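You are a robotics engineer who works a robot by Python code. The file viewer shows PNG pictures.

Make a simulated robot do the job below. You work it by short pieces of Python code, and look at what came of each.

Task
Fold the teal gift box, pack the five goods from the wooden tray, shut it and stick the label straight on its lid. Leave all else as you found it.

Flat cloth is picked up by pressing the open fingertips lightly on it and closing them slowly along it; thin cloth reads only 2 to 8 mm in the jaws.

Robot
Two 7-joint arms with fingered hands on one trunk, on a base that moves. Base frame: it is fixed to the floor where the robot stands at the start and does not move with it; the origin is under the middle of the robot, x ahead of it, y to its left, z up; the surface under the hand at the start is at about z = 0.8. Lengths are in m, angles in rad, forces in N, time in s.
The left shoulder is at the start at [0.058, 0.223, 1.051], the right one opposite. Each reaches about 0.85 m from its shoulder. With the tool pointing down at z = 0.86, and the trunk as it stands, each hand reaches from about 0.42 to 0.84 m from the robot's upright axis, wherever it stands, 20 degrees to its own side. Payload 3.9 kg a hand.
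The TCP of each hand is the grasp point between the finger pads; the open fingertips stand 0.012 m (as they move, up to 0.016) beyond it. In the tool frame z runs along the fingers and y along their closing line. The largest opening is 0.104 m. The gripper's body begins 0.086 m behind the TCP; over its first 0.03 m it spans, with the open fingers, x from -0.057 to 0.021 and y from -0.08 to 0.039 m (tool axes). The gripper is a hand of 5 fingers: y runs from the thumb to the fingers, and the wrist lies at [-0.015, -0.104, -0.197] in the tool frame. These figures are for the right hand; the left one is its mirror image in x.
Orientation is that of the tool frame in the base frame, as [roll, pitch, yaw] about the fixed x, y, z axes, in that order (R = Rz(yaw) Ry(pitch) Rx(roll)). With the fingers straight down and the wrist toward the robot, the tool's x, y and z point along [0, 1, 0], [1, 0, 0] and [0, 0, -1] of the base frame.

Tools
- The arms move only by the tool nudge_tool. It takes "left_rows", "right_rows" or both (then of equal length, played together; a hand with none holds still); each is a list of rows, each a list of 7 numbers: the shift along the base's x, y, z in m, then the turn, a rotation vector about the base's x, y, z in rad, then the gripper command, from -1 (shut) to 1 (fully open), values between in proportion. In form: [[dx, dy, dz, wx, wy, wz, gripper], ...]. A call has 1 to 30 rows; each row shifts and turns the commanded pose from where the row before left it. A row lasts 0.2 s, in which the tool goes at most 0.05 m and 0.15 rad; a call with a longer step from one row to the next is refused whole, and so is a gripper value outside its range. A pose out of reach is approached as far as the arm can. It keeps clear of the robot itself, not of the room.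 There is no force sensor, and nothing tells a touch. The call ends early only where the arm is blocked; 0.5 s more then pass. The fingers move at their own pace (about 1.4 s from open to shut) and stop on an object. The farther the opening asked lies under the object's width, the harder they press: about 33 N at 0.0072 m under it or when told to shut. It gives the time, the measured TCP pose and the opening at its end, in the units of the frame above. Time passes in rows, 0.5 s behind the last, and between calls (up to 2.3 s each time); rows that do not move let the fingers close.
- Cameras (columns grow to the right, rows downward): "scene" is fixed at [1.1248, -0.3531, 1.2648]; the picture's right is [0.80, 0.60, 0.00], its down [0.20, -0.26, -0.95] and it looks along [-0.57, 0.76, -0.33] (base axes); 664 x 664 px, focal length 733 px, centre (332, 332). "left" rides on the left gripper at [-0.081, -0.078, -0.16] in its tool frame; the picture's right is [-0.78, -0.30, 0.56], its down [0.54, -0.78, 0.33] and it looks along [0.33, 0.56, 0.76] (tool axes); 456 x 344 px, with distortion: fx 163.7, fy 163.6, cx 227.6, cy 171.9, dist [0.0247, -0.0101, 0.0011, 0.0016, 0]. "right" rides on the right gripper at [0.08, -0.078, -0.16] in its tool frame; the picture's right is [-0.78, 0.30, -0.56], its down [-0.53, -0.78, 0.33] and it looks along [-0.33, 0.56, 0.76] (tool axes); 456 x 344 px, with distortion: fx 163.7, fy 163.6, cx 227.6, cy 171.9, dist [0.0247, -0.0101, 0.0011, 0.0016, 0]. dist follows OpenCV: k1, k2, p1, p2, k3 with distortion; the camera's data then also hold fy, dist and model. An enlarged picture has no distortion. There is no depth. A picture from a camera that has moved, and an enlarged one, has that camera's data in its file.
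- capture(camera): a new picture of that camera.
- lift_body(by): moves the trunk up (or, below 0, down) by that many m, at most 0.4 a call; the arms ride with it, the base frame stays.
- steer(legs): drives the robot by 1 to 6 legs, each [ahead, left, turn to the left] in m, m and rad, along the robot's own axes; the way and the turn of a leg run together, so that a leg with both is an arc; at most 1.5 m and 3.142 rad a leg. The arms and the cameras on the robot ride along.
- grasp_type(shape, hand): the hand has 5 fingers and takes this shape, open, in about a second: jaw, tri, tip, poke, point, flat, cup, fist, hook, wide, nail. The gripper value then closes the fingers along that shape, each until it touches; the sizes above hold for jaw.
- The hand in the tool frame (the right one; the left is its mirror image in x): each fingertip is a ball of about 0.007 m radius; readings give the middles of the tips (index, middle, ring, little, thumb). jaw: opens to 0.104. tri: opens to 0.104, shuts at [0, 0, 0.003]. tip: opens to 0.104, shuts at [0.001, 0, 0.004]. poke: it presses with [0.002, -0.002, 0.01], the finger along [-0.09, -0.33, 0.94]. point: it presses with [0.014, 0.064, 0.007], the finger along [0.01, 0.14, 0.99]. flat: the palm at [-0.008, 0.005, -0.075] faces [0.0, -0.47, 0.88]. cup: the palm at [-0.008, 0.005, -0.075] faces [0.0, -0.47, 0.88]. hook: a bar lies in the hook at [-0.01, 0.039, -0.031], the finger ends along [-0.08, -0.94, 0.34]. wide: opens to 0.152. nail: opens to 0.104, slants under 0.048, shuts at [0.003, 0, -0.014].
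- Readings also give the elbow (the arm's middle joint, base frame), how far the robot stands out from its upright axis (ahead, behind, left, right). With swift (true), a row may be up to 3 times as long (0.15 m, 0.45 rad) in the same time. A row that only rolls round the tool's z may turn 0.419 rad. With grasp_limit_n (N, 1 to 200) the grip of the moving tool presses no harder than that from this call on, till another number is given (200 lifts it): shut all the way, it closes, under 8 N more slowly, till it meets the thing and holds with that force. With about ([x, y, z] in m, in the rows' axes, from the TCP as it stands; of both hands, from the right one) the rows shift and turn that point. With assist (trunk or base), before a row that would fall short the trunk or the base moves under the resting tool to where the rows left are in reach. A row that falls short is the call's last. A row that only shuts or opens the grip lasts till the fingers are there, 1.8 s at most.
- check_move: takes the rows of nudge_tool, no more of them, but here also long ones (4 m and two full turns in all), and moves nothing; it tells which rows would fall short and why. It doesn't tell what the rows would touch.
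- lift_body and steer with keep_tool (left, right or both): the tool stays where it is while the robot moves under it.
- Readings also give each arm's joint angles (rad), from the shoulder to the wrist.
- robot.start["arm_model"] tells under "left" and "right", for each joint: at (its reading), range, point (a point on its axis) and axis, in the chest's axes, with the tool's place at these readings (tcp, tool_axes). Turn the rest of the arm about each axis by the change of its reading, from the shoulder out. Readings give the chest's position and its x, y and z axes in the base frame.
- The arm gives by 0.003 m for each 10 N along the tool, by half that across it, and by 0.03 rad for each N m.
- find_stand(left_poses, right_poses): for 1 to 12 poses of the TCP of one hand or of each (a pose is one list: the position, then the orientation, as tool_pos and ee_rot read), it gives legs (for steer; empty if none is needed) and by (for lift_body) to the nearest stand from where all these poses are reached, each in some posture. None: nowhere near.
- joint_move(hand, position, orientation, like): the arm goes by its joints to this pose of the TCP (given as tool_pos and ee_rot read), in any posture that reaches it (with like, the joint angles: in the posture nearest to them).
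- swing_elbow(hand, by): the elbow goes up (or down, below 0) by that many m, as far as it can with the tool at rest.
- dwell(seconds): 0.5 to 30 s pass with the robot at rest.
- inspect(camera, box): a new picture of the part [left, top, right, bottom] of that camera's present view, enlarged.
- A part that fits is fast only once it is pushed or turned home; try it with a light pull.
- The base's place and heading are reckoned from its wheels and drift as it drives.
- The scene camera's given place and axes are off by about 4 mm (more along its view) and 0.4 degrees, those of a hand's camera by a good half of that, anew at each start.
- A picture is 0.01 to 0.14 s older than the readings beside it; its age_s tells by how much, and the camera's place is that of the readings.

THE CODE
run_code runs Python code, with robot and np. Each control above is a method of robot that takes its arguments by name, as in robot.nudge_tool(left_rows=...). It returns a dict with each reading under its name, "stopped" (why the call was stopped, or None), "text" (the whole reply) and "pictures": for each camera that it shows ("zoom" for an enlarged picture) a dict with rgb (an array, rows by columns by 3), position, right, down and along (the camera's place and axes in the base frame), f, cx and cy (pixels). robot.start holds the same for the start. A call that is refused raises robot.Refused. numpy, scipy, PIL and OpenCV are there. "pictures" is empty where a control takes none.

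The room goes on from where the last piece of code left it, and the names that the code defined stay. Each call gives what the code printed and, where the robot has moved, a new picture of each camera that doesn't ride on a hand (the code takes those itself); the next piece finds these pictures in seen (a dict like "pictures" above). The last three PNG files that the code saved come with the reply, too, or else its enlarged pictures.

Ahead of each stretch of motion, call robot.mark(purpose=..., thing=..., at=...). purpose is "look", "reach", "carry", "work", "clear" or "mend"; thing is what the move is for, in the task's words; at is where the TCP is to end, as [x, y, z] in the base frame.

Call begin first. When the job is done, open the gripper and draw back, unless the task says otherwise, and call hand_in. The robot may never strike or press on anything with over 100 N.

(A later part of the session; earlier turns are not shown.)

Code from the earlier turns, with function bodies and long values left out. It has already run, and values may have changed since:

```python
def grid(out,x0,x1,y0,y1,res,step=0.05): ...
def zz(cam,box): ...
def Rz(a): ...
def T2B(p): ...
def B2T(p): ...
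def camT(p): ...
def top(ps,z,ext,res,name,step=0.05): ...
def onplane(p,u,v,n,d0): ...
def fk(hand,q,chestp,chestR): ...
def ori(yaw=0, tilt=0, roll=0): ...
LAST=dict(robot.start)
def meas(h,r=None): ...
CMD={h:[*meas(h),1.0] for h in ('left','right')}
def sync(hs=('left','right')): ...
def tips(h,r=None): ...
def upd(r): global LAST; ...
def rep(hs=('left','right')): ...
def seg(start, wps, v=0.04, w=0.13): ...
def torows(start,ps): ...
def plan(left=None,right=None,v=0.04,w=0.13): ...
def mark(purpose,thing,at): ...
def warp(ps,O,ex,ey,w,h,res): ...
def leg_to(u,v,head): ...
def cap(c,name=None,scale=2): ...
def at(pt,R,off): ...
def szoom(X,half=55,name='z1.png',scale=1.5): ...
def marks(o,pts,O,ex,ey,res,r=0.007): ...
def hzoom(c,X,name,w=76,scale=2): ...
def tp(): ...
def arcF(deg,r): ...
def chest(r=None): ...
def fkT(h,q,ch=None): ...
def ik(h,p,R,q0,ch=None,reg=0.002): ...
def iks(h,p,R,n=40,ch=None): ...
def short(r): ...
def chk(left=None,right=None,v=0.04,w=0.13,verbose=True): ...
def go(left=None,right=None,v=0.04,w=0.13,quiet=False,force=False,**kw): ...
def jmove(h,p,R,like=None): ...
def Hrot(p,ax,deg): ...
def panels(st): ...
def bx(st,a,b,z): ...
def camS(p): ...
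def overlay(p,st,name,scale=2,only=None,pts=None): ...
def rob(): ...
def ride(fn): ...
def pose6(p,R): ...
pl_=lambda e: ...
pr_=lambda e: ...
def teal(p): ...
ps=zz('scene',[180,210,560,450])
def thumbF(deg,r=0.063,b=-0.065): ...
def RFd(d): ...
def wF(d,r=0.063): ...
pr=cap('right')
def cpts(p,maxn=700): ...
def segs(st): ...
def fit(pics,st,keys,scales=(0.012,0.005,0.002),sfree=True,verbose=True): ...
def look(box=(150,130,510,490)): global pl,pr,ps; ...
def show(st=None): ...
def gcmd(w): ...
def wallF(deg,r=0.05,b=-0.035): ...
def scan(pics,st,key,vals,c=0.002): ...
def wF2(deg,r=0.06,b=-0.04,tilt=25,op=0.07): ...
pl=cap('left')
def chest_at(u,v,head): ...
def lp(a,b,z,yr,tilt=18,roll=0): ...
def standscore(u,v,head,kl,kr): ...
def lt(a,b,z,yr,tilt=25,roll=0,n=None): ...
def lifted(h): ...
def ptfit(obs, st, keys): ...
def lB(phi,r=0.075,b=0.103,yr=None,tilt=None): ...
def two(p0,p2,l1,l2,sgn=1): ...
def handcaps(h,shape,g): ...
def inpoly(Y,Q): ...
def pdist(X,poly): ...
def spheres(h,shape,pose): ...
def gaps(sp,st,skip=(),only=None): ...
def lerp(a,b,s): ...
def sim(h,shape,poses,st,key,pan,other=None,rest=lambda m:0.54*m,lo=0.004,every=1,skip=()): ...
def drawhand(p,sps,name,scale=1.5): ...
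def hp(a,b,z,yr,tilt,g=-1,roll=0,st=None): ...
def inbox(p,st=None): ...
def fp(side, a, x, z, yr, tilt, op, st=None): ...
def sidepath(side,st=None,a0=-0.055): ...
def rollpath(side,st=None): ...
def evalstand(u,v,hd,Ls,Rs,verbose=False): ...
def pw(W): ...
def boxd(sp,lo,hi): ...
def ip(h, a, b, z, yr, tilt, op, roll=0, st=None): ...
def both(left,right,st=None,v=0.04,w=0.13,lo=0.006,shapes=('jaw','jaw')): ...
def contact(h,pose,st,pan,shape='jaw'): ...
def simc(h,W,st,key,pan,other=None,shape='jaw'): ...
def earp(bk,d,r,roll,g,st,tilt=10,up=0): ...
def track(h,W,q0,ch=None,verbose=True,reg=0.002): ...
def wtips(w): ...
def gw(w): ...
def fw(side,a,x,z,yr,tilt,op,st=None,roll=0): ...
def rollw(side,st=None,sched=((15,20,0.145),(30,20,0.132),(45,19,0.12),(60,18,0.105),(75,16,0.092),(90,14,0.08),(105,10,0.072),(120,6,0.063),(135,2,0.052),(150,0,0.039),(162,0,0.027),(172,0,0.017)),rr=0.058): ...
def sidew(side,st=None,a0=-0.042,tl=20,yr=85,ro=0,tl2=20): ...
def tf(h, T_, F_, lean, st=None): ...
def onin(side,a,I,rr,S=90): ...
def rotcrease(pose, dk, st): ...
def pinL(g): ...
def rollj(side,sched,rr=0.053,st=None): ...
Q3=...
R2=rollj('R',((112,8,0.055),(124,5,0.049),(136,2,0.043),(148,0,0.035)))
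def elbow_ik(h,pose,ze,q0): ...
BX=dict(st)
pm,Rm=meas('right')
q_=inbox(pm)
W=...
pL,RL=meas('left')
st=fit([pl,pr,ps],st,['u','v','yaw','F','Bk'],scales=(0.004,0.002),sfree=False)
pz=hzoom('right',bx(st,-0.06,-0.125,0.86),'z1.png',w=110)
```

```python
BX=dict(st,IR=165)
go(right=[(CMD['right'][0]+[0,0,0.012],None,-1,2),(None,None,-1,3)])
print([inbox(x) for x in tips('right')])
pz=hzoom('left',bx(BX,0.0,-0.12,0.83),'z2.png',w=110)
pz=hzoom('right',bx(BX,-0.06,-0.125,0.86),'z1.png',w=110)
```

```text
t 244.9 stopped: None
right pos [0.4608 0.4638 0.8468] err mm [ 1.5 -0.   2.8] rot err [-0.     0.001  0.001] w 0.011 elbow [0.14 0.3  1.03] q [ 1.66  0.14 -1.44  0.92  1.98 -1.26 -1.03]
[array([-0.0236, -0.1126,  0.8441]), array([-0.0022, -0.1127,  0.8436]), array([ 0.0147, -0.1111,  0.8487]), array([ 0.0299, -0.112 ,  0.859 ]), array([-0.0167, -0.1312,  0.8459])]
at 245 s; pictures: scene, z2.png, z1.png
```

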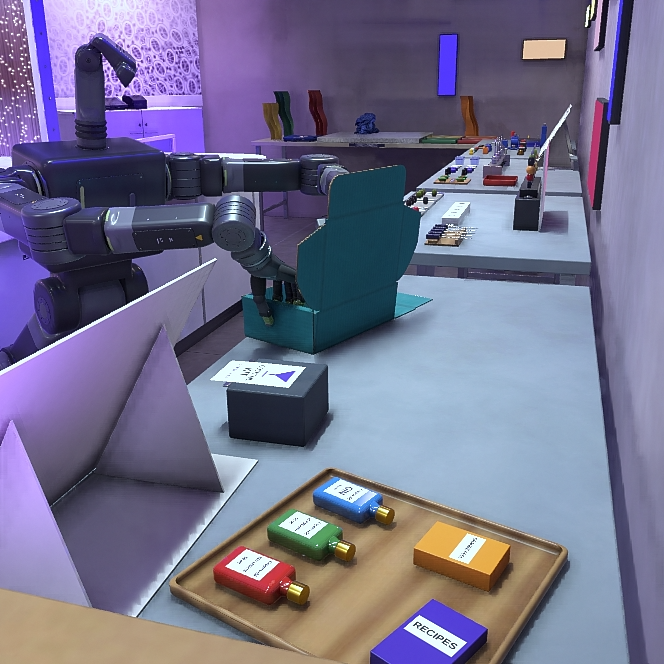

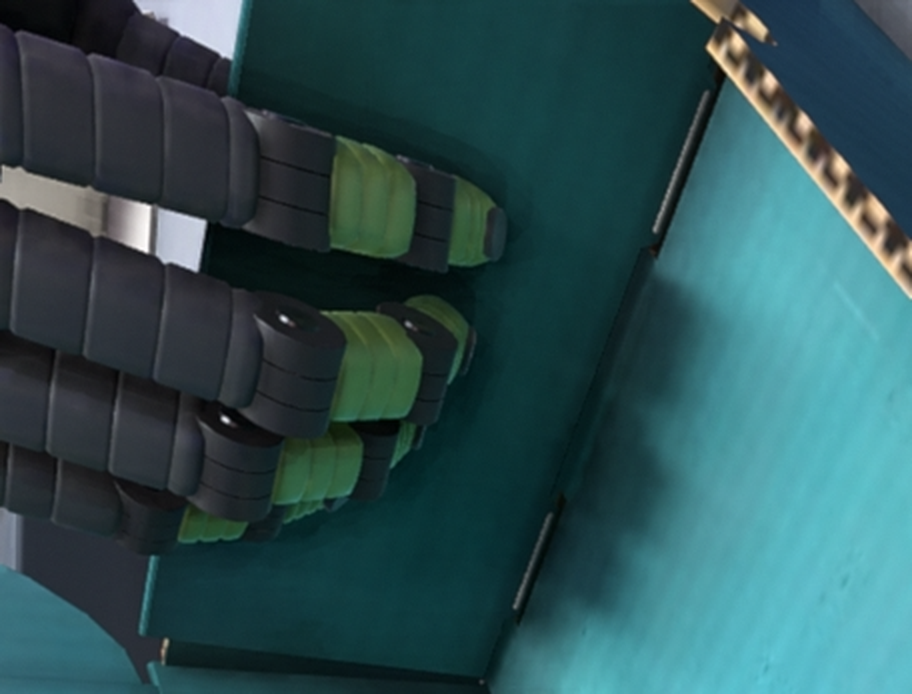

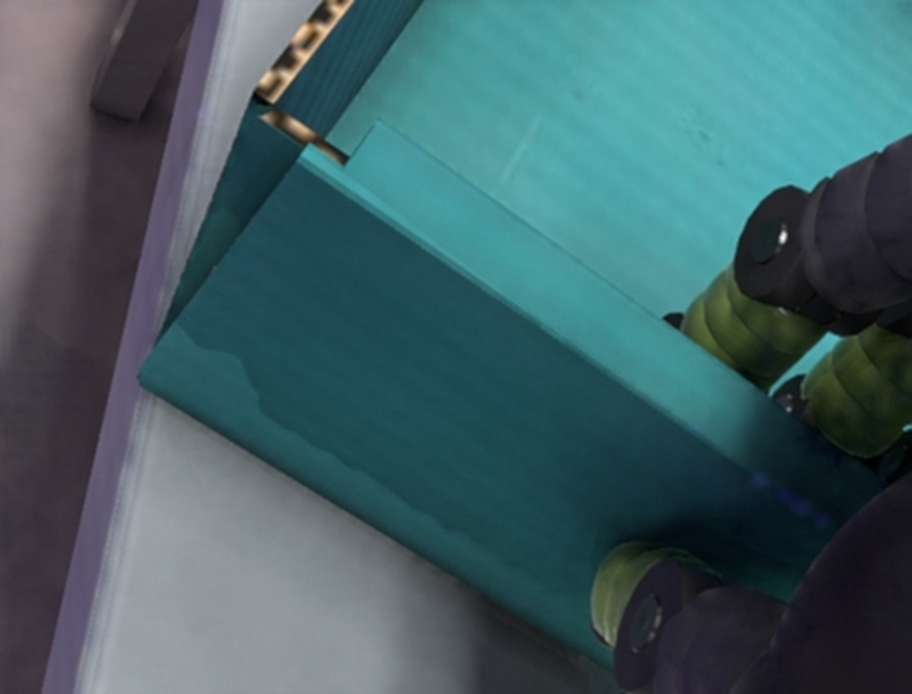

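```python
r=go(right=[(CMD['right'][0]-[0,0,0.012],None,-1,2),(None,None,-1,1)])
print(r['text'][:300])
print([inbox(x) for x in tips('right')])
pz=hzoom('left',bx(BX,0.0,-0.12,0.81),'z2.png',w=76)
pz=hzoom('right',bx(BX,-0.06,-0.125,0.86),'z1.png',w=110)
```

```text
t 246.0 stopped: None
right pos [0.4581 0.4635 0.8448] err mm [-1.2 -0.3 12.8] rot err [ 0.008 -0.007  0.005] w 0.0121 elbow [0.14 0.3  1.03] q [ 1.66  0.14 -1.43  0.91  1.98 -1.26 -1.04]
time_s: 246.0
left_tool_pos: [0.3093, 0.8241, 0.8317]
left_ee_rot: [-2.95, -0.429, -0.07]
left_width: 0.0314
left_shape: wide
left_fingertips: [[-0.0057, 0.0218, 0.0042], [0.0103, 0.0227, 0.0043], [0.0279, 0.0221, -0.0002], [0.0421, 0.0255, -0.0119], [0.001, -0.024, 0.003]]
left_joint angles: [1.695
[array([-0.0196, -0.114 ,  0.8432]), array([-0.0036, -0.1132,  0.8412]), array([ 0.0123, -0.1122,  0.8469]), array([ 0.0273, -0.1131,  0.8573]), array([-0.0163, -0.1306,  0.8448])]
at 246 s; pictures: scene, z2.png, z1.png
```

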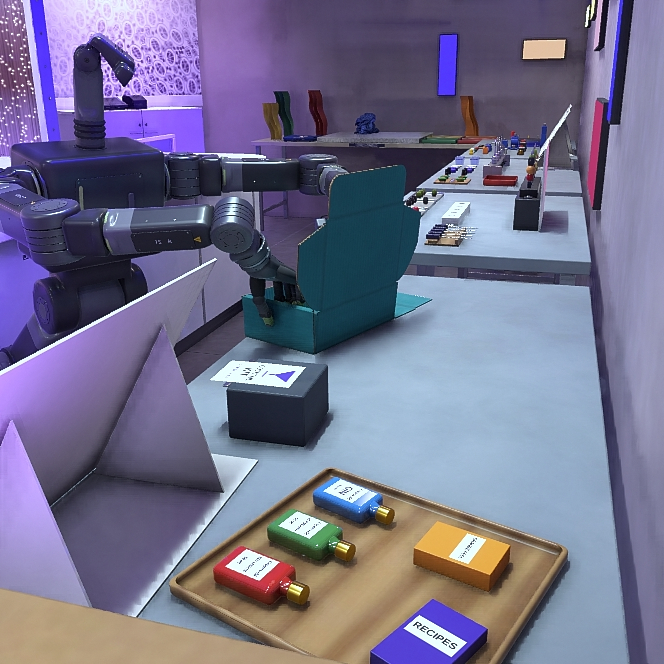

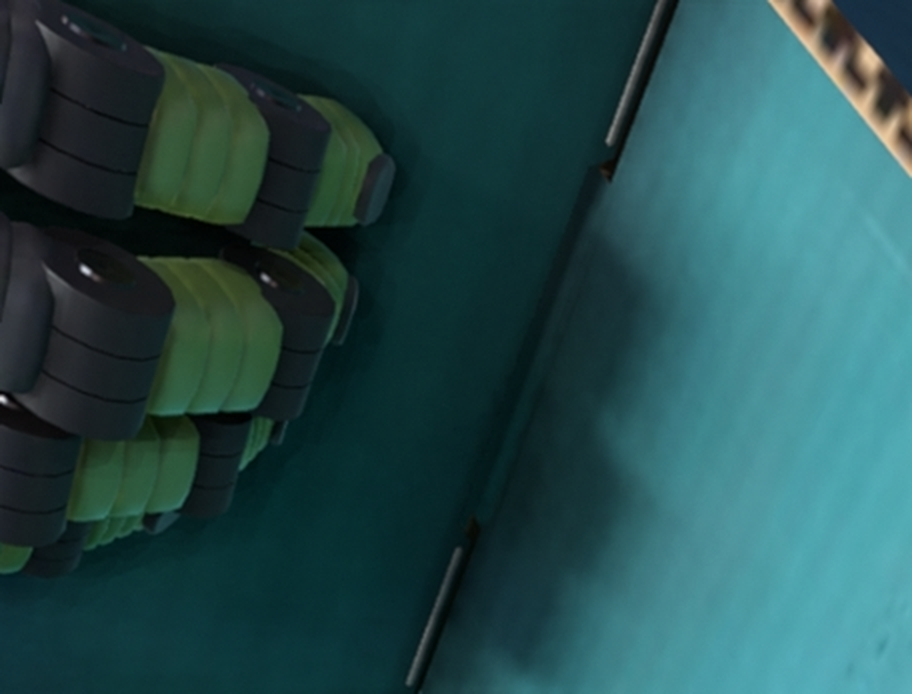

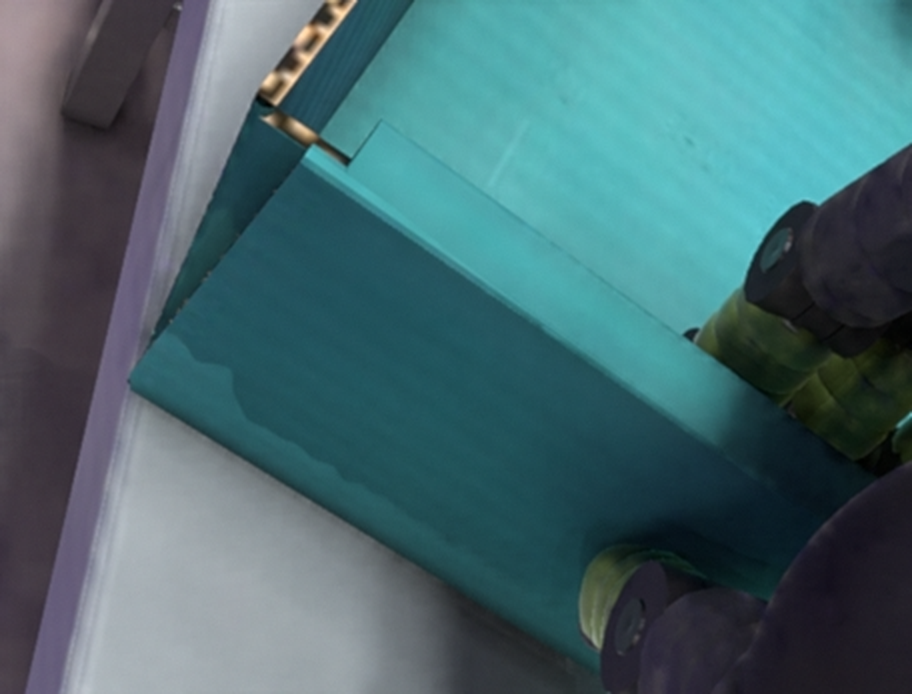

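```python
print(LAST['text'][-400:])
look(); st=fit([pl,pr,ps],dict(BX,IR=180),['u','v','yaw','F','Bk'],scales=(0.004,0.002),sfree=False); BX=dict(st)
pz=hzoom('left',bx(BX,0.045,-0.125,0.805),'z2.png',w=50)
pz1=hzoom('left',bx(BX,0.075,-0.125,0.875),'z1.png',w=50)
pz3=szoom(bx(BX,0.07,-0.13,0.875),half=20,name='z3.png')
```

```text
913, 1.977, -1.264, -1.044]
right_elbow: [0.0337, 0.3284, 1.0264]
right joints allow a turn about the tool's z of: [3.142, -0.349]
trunk travel left (down, up): [-0.176, 0.215]
robot x, y, heading: [-0.3134, 0.6279, -0.146]
stands out: [0.67, 0.424, 0.559, 0.322]
chest position: [-0.2952, 0.6255, 1.0575]
chest axes: [[0.9764, -0.1404, -0.1644], [0.1422, 0.9898, -0.0006], [0.1628, -0.0228, 0.9864]]
{'u': 0.513, 'v': 0.578, 'yaw': -20.9, 'F': 85.1, 'Bk': 84.4} inliers [0.52, 0.59, 0.6] scene off [ 0.1 -0.1 -0.2]
at 246 s; pictures: z2.png, z1.png, z3.png
```

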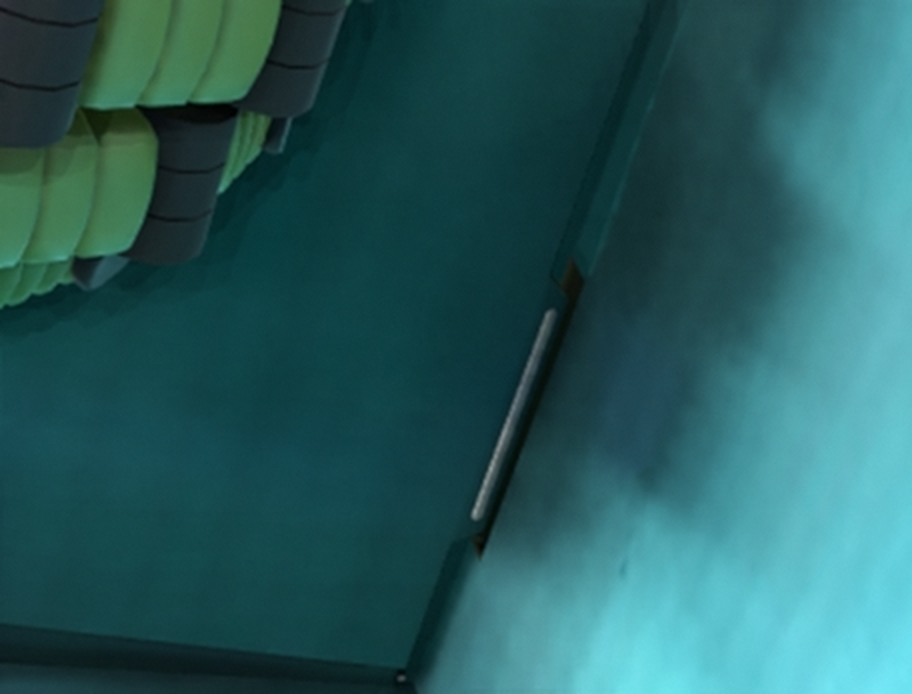

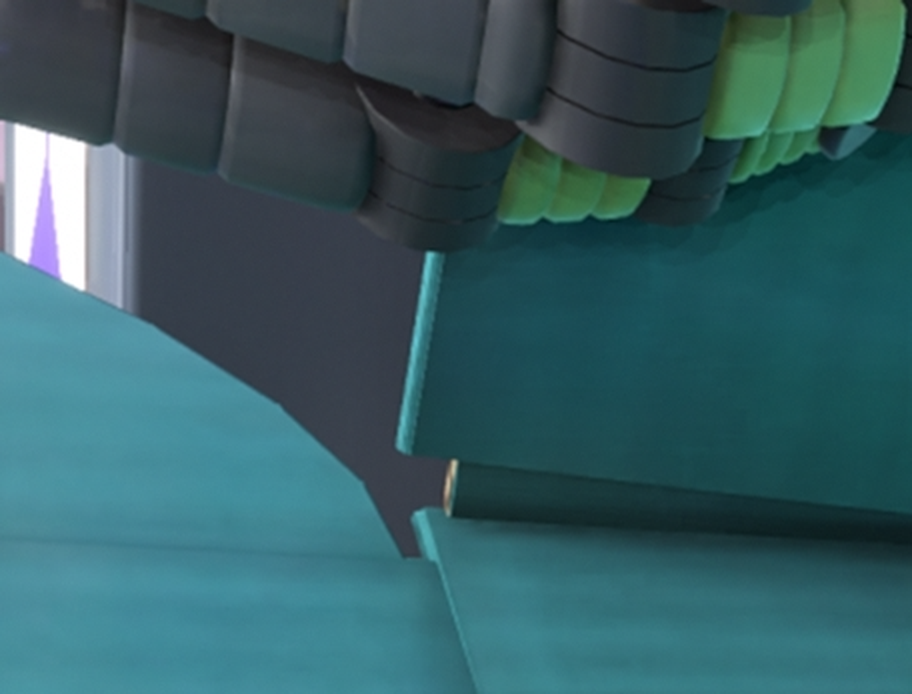

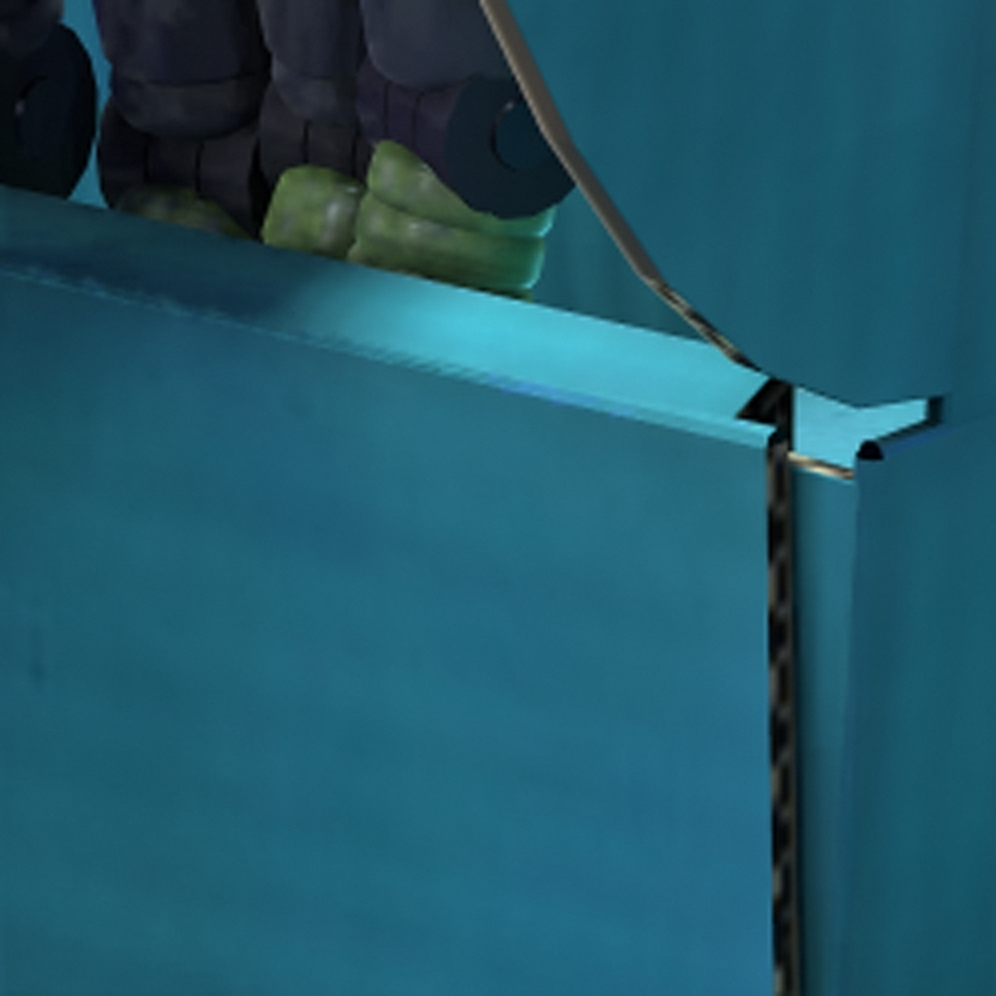

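```python
pm,Rm=meas('right'); q_=inbox(pm); print(q_); pw([(pm,Rm,-1)])
def striptop(sp,st,side='R',z=0.0844):
    s=1 if side=='L' else -1; N,X,Rr_=sp; Xb=np.array([inbox(x,st) for x in X]); out={}
    for nm,b,zz_ in (('inner edge',s*0.1215,z),('outer edge',s*0.1308,0.0808)):
        d=np.sqrt(np.maximum(np.abs(Xb[:,0])-0.082,0)**2+(Xb[:,1]-b)**2+(Xb[:,2]-0.8018-zz_)**2)-Rr_; i=d.argmin(); out[nm]=(round(d[i]*1000),str(N[i]),Xb[i].round(3).tolist())
    return out
for ro in (-25,-35,-42):
    for z in (0.83,0.822,0.817):
        w_=hp(q_[0]+0.003,-0.126,z,90,0,gcmd(0.0096),ro); sp=spheres('right','jaw',w_)
        print(ro,z,striptop(sp,BX),{k:(round(v[0]*1000),str(v[1])) for k,v in gaps(sp,BX,skip=('inR','outR','earFR','earBR')).items() if v[0]<0.012})
track('right',[hp(q_[0],-0.126,0.83,90,0,-1,ro) for ro in (-10,-20,-30,-40)],LAST['right_joint angles'])
```

```text
[-0.0104 -0.1265  0.8448]
[-0.0104 -0.1265  0.8448] yr 92 tilt 1 g -1.00 ()
-25 0.83 {'inner edge': (10, 'palm', [-0.055, -0.111, 0.908]), 'outer edge': (12, 'thenar', [-0.037, -0.159, 0.887])} {}
-25 0.822 {'inner edge': (3, 'palm', [-0.055, -0.111, 0.9]), 'outer edge': (11, 'thenar', [-0.04, -0.158, 0.886])} {'base': (6, 't0'), 'table': (8, 't0')}
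-25 0.817 {'inner edge': (-1, 'palm', [-0.055, -0.115, 0.897]), 'outer edge': (7, 'palm', [-0.056, -0.122, 0.901])} {'base': (1, 't0'), 'table': (3, 't0')}
-35 0.83 {'inner edge': (2, 'palm', [-0.069, -0.115, 0.9]), 'outer edge': (10, 'palm', [-0.069, -0.118, 0.902])} {}
-35 0.822 {'inner edge': (-5, 'palm', [-0.069, -0.118, 0.894]), 'outer edge': (3, 'palm', [-0.07, -0.122, 0.896])} {'base': (5, 't0'), 'front': (10, 'palm'), 'table': (8, 't0')}
-35 0.817 {'inner edge': (-9, 'palm', [-0.069, -0.118, 0.889]), 'outer edge': (-2, 'palm', [-0.07, -0.125, 0.893])} {'base': (0, 't0'), 'front': (8, 'palm'), 'table': (3, 't0')}
-42 0.83 {'inner edge': (-5, 'palm', [-0.078, -0.118, 0.894]), 'outer edge': (2, 'palm', [-0.078, -0.122, 0.896])} {'front': (3, 'palm')}
-42 0.822 {'inner edge': (-12, 'palm', [-0.078, -0.122, 0.888]), 'outer edge': (-5, 'palm', [-0.079, -0.125, 0.89])} {'base': (5, 't0'), 'front': (0, 'palm'), 'table': (8, 't0')}
-42 0.817 {'inner edge': (-11, 'palm', [-0.078, -0.122, 0.883]), 'outer edge': (-9, 'palm', [-0.08, -0.128, 0.887])} {'base': (0, 't0'), 'front': (-3, 'palm'), 'table': (3, 't0')}
[ 1.63  0.24 -1.47  1.16  1.83 -1.05 -0.94] 0.0 elbow [0.12 0.27 1.02]
[ 1.63  0.32 -1.5   1.36  1.67 -0.89 -0.86] 0.0 elbow [0.1  0.25 1.02]
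[ 1.61  0.39 -1.53  1.52  1.44 -0.75 -0.74] 0.0 elbow [0.09 0.23 1.01]
[ 1.56  0.44 -1.52  1.65  1.13 -0.68 -0.6 ] 0.0 elbow [0.07 0.22 1.  ]
at 246 s; pictures: none, as the robot has not moved
```

```python
W=[hp(q_[0],q_[1],0.843,92,0.5,-1,0)+(1,),hp(q_[0]+0.001,q_[1],0.835,92,0,-1,-12)+(2,),hp(q_[0]+0.002,q_[1],0.829,92,0,-1,-23)+(2,),hp(q_[0]+0.003,q_[1],0.824,92,0,-1,-33)+(2,)]
go(right=W,grasp_limit_n=14)
print([inbox(x) for x in tips('right')])
look(); st=fit([pl,pr,ps],BX,['u','v','yaw','F','Bk'],scales=(0.004,0.002),sfree=False); BX=dict(st)
pz=hzoom('left',bx(BX,0.045,-0.125,0.805),'z2.png',w=50)
pz1=hzoom('left',bx(BX,-0.03,-0.125,0.86),'z1.png',w=130)
pz3=szoom(bx(BX,-0.03,-0.13,0.87),half=50,name='z3.png')
```

```text
t 247.9 stopped: None
right pos [0.4608 0.464  0.8314] err mm [-0.1  1.5  7.4] rot err [ 0.002 -0.005  0.008] w 0.0137 elbow [0.08 0.23 1.03] q [ 1.65  0.42 -1.59  1.55  1.46 -0.67 -0.78]
[array([-0.0122, -0.1135,  0.8254]), array([ 0.0029, -0.1119,  0.8347]), array([ 0.0138, -0.1127,  0.846 ]), array([ 0.02  , -0.1129,  0.8647]), array([-0.0083, -0.1332,  0.8308])]
{'u': 0.5163, 'v': 0.5758, 'yaw': -20.5, 'F': 82.8, 'Bk': 85.2} inliers [0.51, 0.52, 0.62] scene off [ 0.2 -0.  -0.3]
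at 248 s; pictures: scene, z2.png, z1.png, z3.png
```

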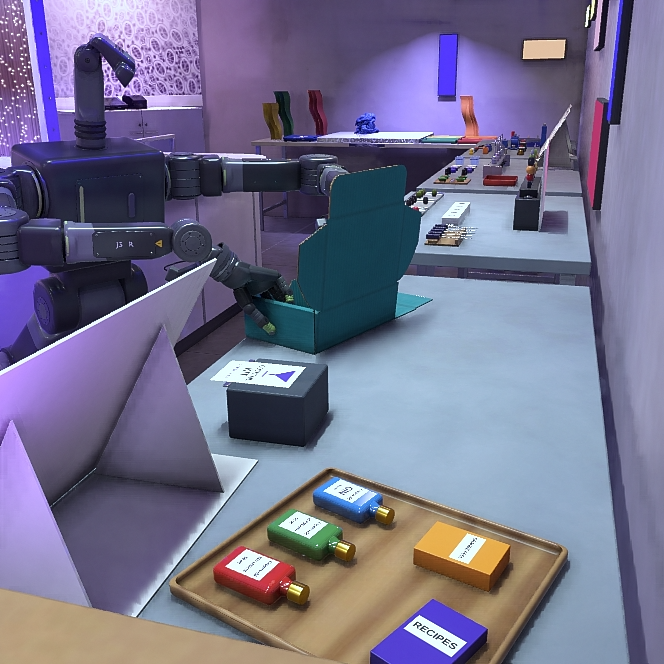

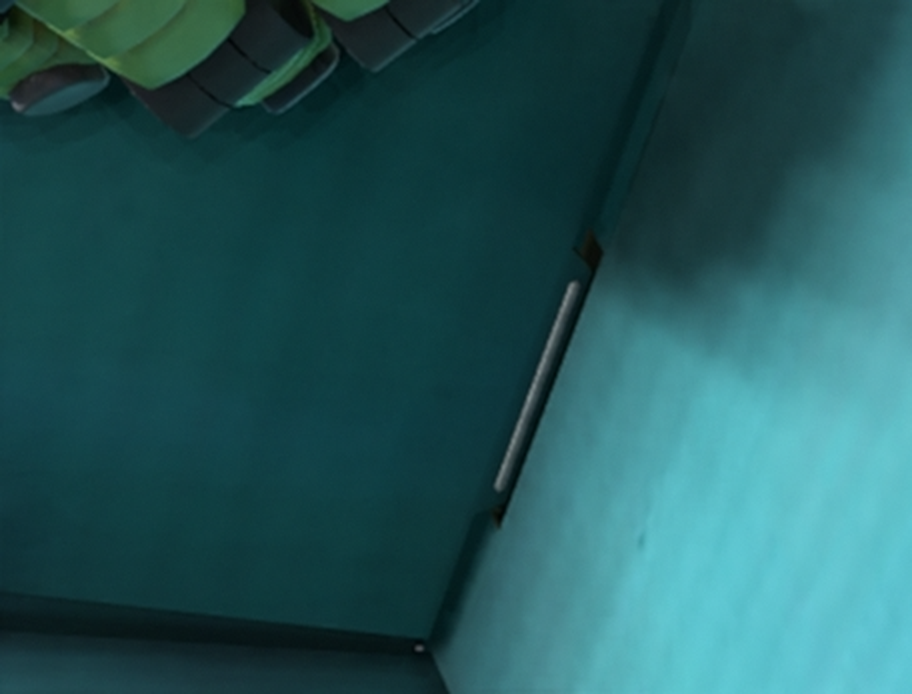

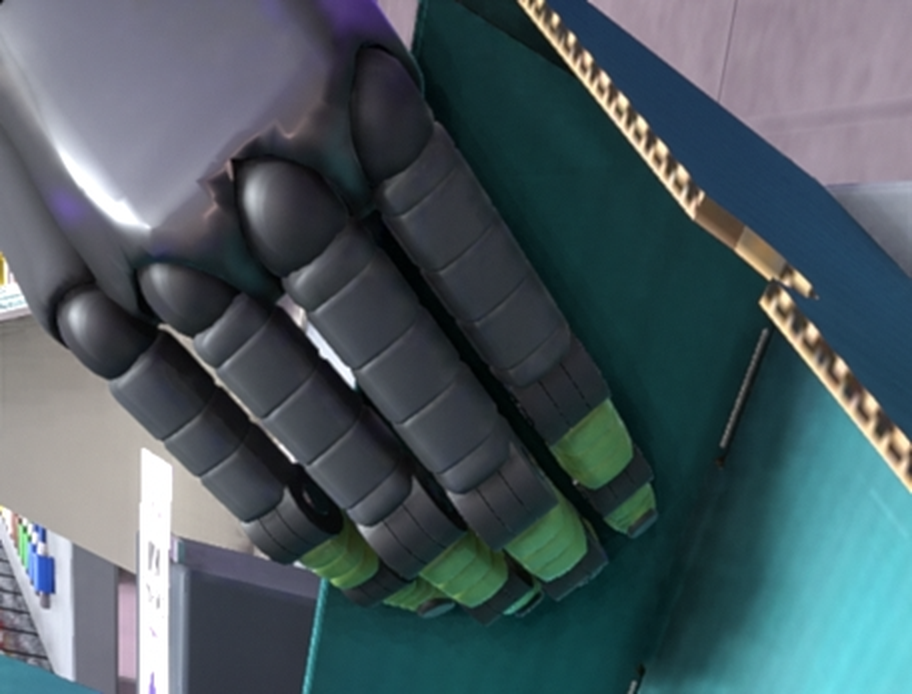

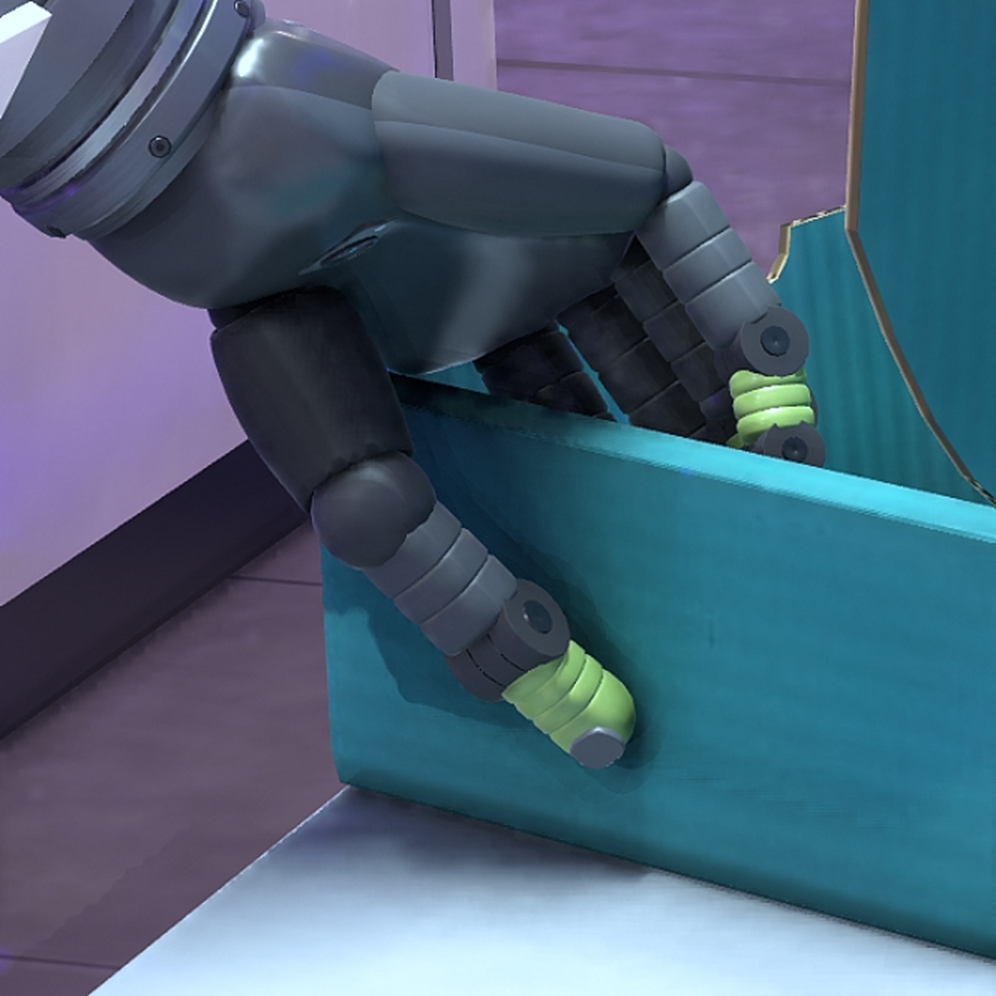

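```python
go(right=[(CMD['right'][0]-[0,0,0.008],None,-1,2),(None,None,-1,1)],grasp_limit_n=20)
print([inbox(x) for x in tips('right')])
pz=hzoom('left',bx(BX,0.045,-0.125,0.805),'z2.png',w=50)
pz3=szoom(bx(BX,-0.03,-0.13,0.87),half=50,name='z3.png')
```

```text
t 248.7 stopped: None
right pos [0.4605 0.4623 0.8279] err mm [-0.4 -0.2 11.9] rot err [ 0.003 -0.015  0.009] w 0.0124 elbow [0.08 0.23 1.02] q [ 1.64  0.42 -1.59  1.55  1.45 -0.66 -0.79]
[array([-0.0148, -0.1151,  0.8227]), array([-0.0026, -0.1137,  0.8321]), array([ 0.0078, -0.1136,  0.8439]), array([ 0.0159, -0.1136,  0.861 ]), array([-0.012, -0.133,  0.828])]
at 249 s; pictures: scene, z2.png, z3.png
```

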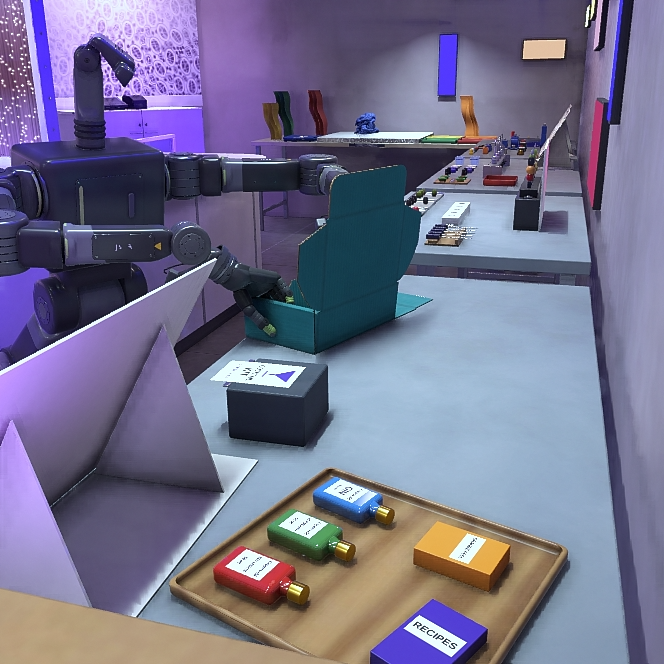

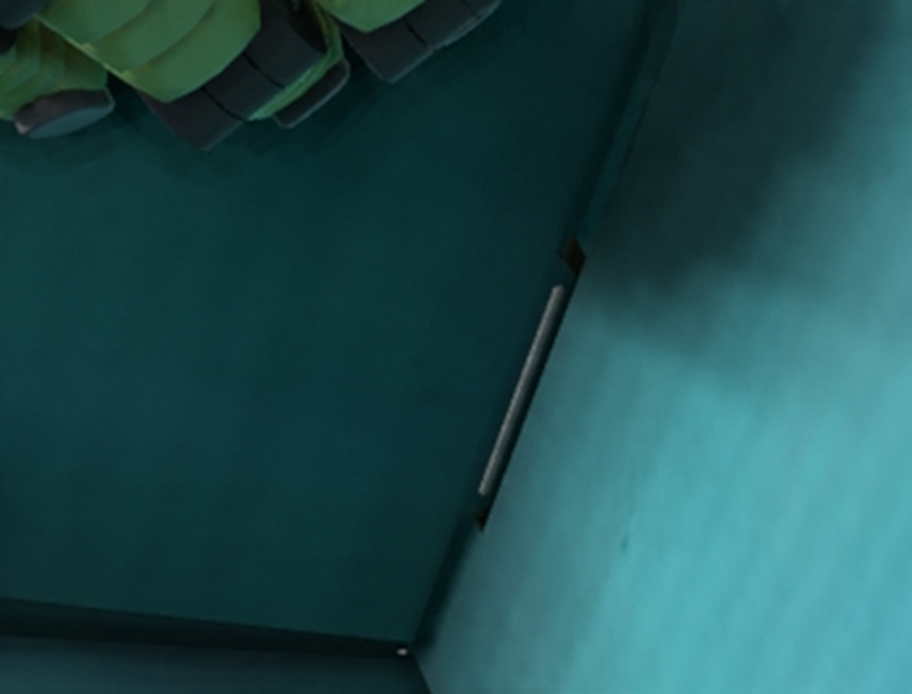

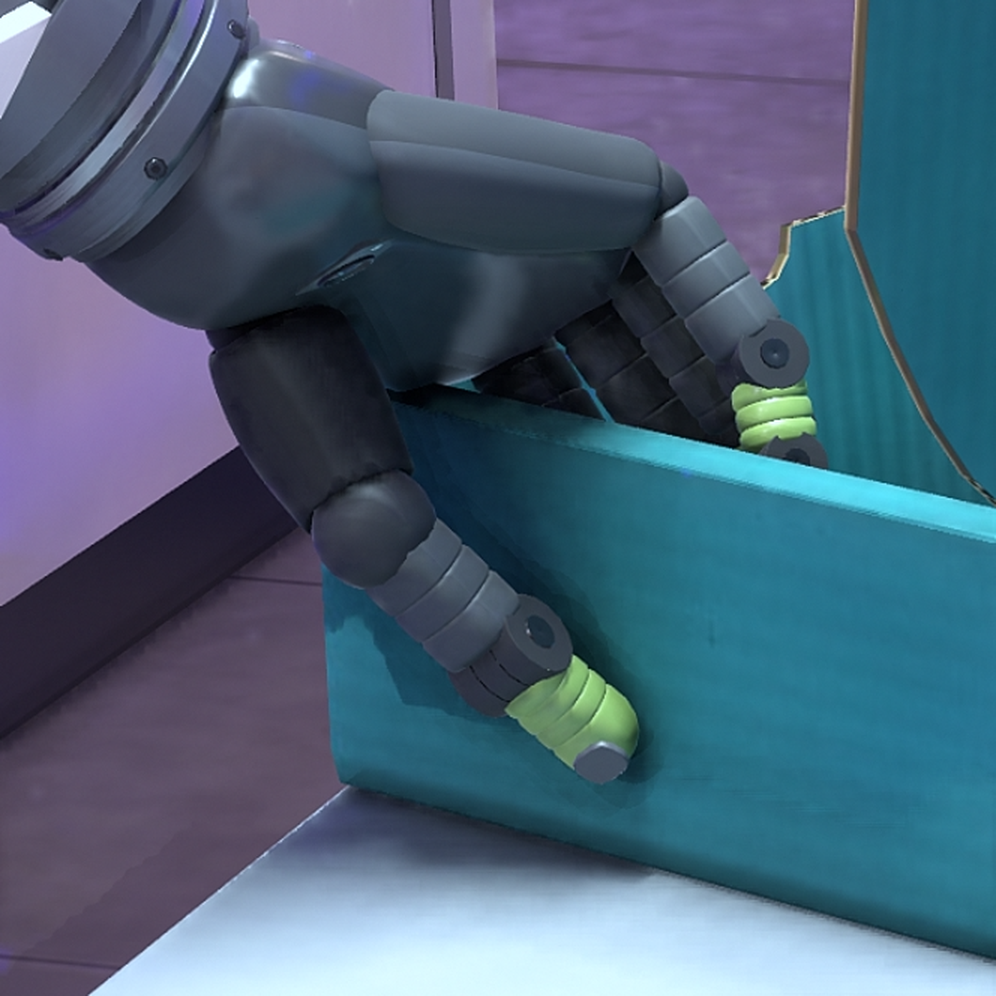

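```python
go(right=[(CMD['right'][0]-[0,0,0.004],None,-1,2),(None,None,-1,2)],grasp_limit_n=11)
print([inbox(x) for x in tips('right')])
pz=hzoom('left',bx(BX,0.045,-0.125,0.805),'z2.png',w=50)
pz3=szoom(bx(BX,-0.03,-0.13,0.87),half=50,name='z3.png')
```

```text
t 249.9 stopped: None
right pos [0.4623 0.4643 0.8215] err mm [1.4 1.8 9.5] rot err [ 0.005 -0.005  0.007] w 0.0121 elbow [0.08 0.23 1.02] q [ 1.63  0.41 -1.6   1.54  1.45 -0.65 -0.79]
[array([-0.0152, -0.112 ,  0.8158]), array([-0.0016, -0.1112,  0.8256]), array([ 0.0116, -0.1094,  0.8378]), array([ 0.0169, -0.113 ,  0.8549]), array([-0.0096, -0.1327,  0.8214])]
at 250 s; pictures: scene, z2.png, z3.png
```

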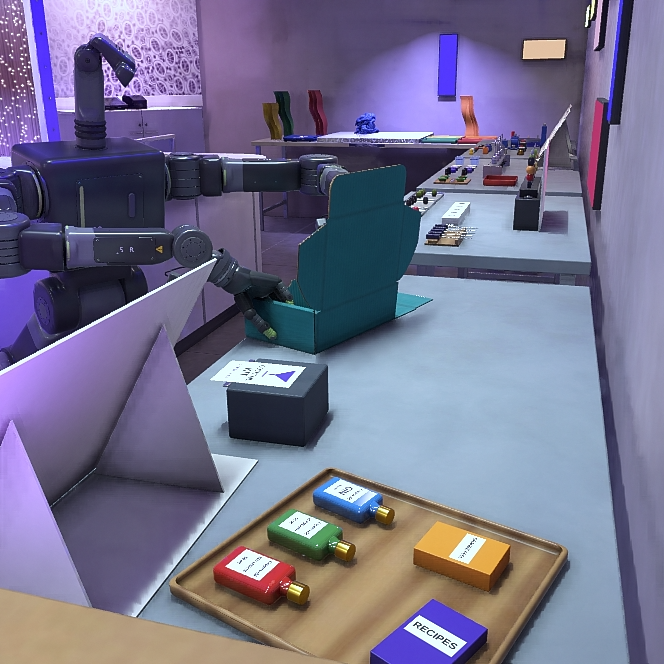

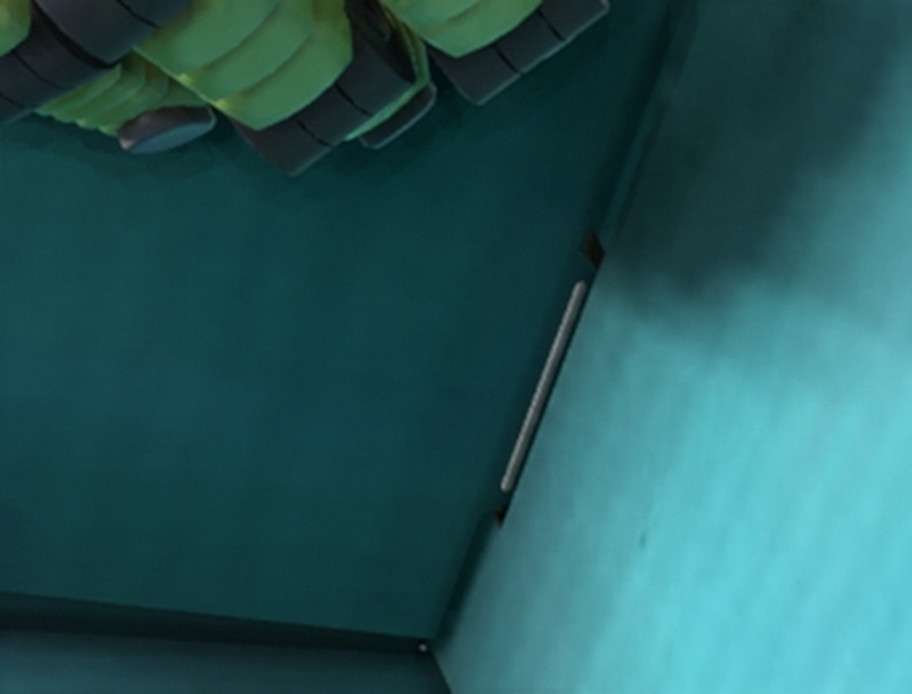

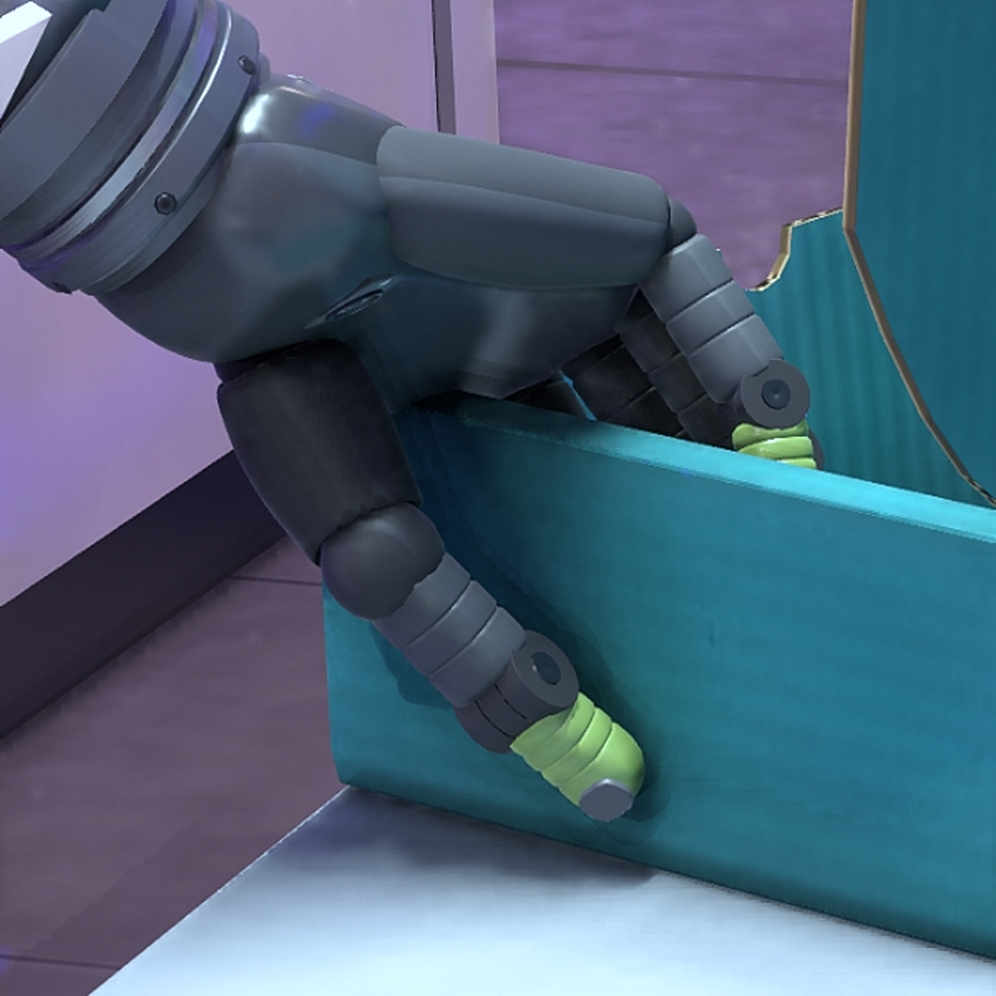

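```python
go(right=[hp(-0.0075,-0.1255,0.811,92,0,-1,-38)+(2,),(None,None,-1,3)],grasp_limit_n=18)
print([inbox(x) for x in tips('right')])
pz=hzoom('left',bx(BX,0.045,-0.125,0.805),'z2.png',w=50)
pz3=szoom(bx(BX,-0.03,-0.13,0.87),half=50,name='z3.png')
```

```text
t 251.0 stopped: None
right pos [0.4634 0.4644 0.8221] err mm [-1.9  3.6 11.1] rot err [ 0.016  0.03  -0.003] w 0.0103 elbow [0.08 0.23 1.02] q [ 1.62  0.42 -1.61  1.57  1.37 -0.62 -0.74]
[array([-0.0137, -0.1133,  0.816 ]), array([-6.000e-04, -1.125e-01,  8.258e-01]), array([ 0.0103, -0.1116,  0.8383]), array([ 0.0155, -0.1114,  0.8568]), array([-0.0102, -0.1316,  0.8206])]
at 251 s; pictures: scene, z2.png, z3.png
```

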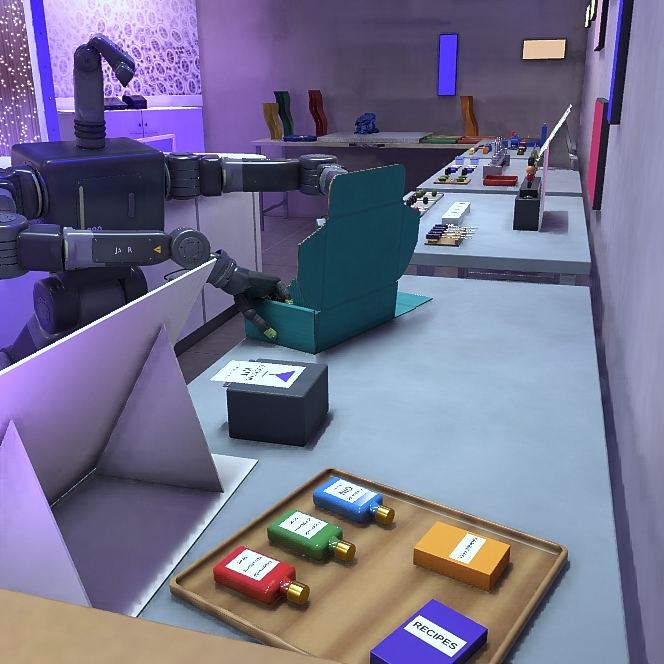

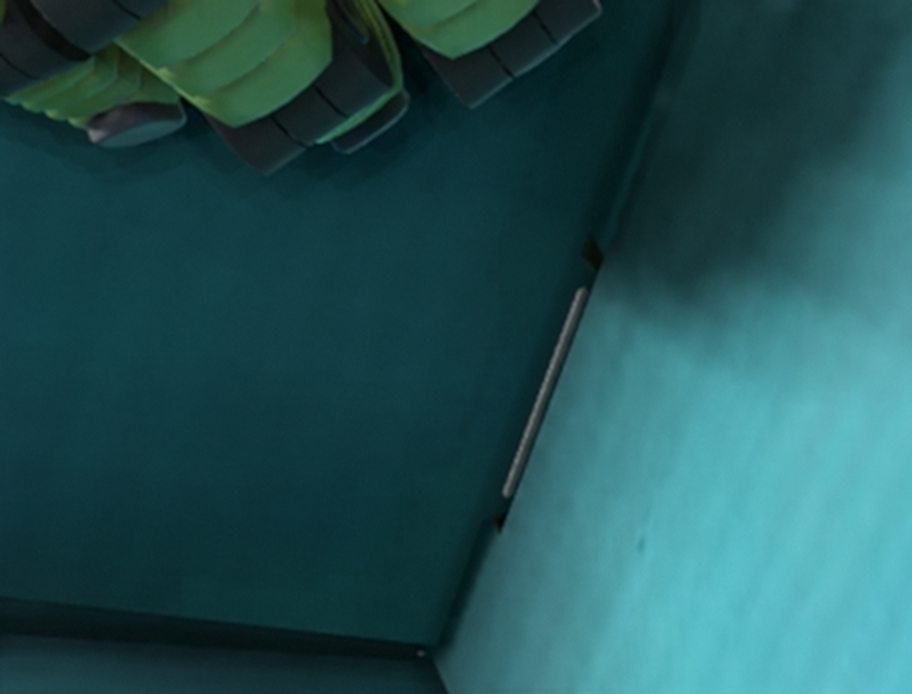

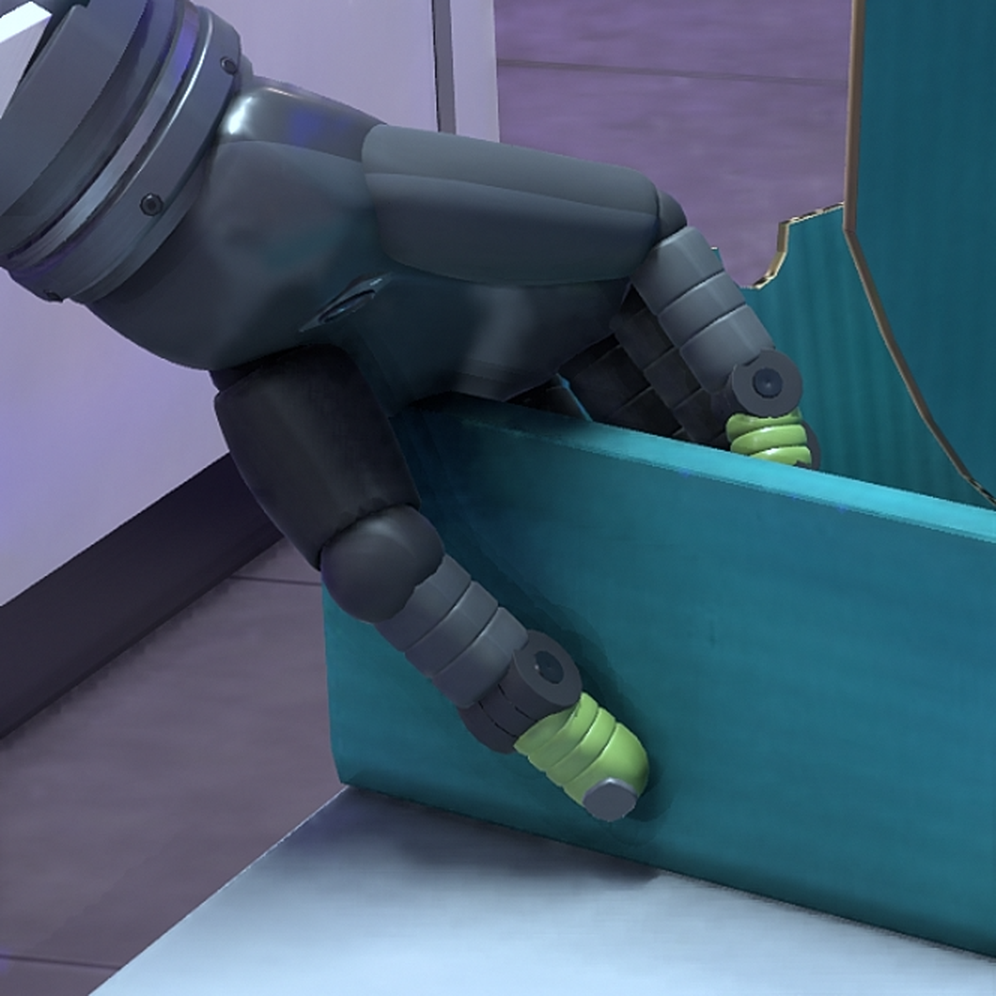

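```python
pz3=szoom(bx(BX,0.07,-0.13,0.875),half=20,name='z3.png')
pz1=hzoom('left',bx(BX,0.075,-0.125,0.875),'z1.png',w=50)
pz=hzoom('left',bx(BX,-0.035,-0.125,0.805),'z2.png',w=50)
```

```text
at 251 s; pictures: z3.png, z1.png, z2.png
```

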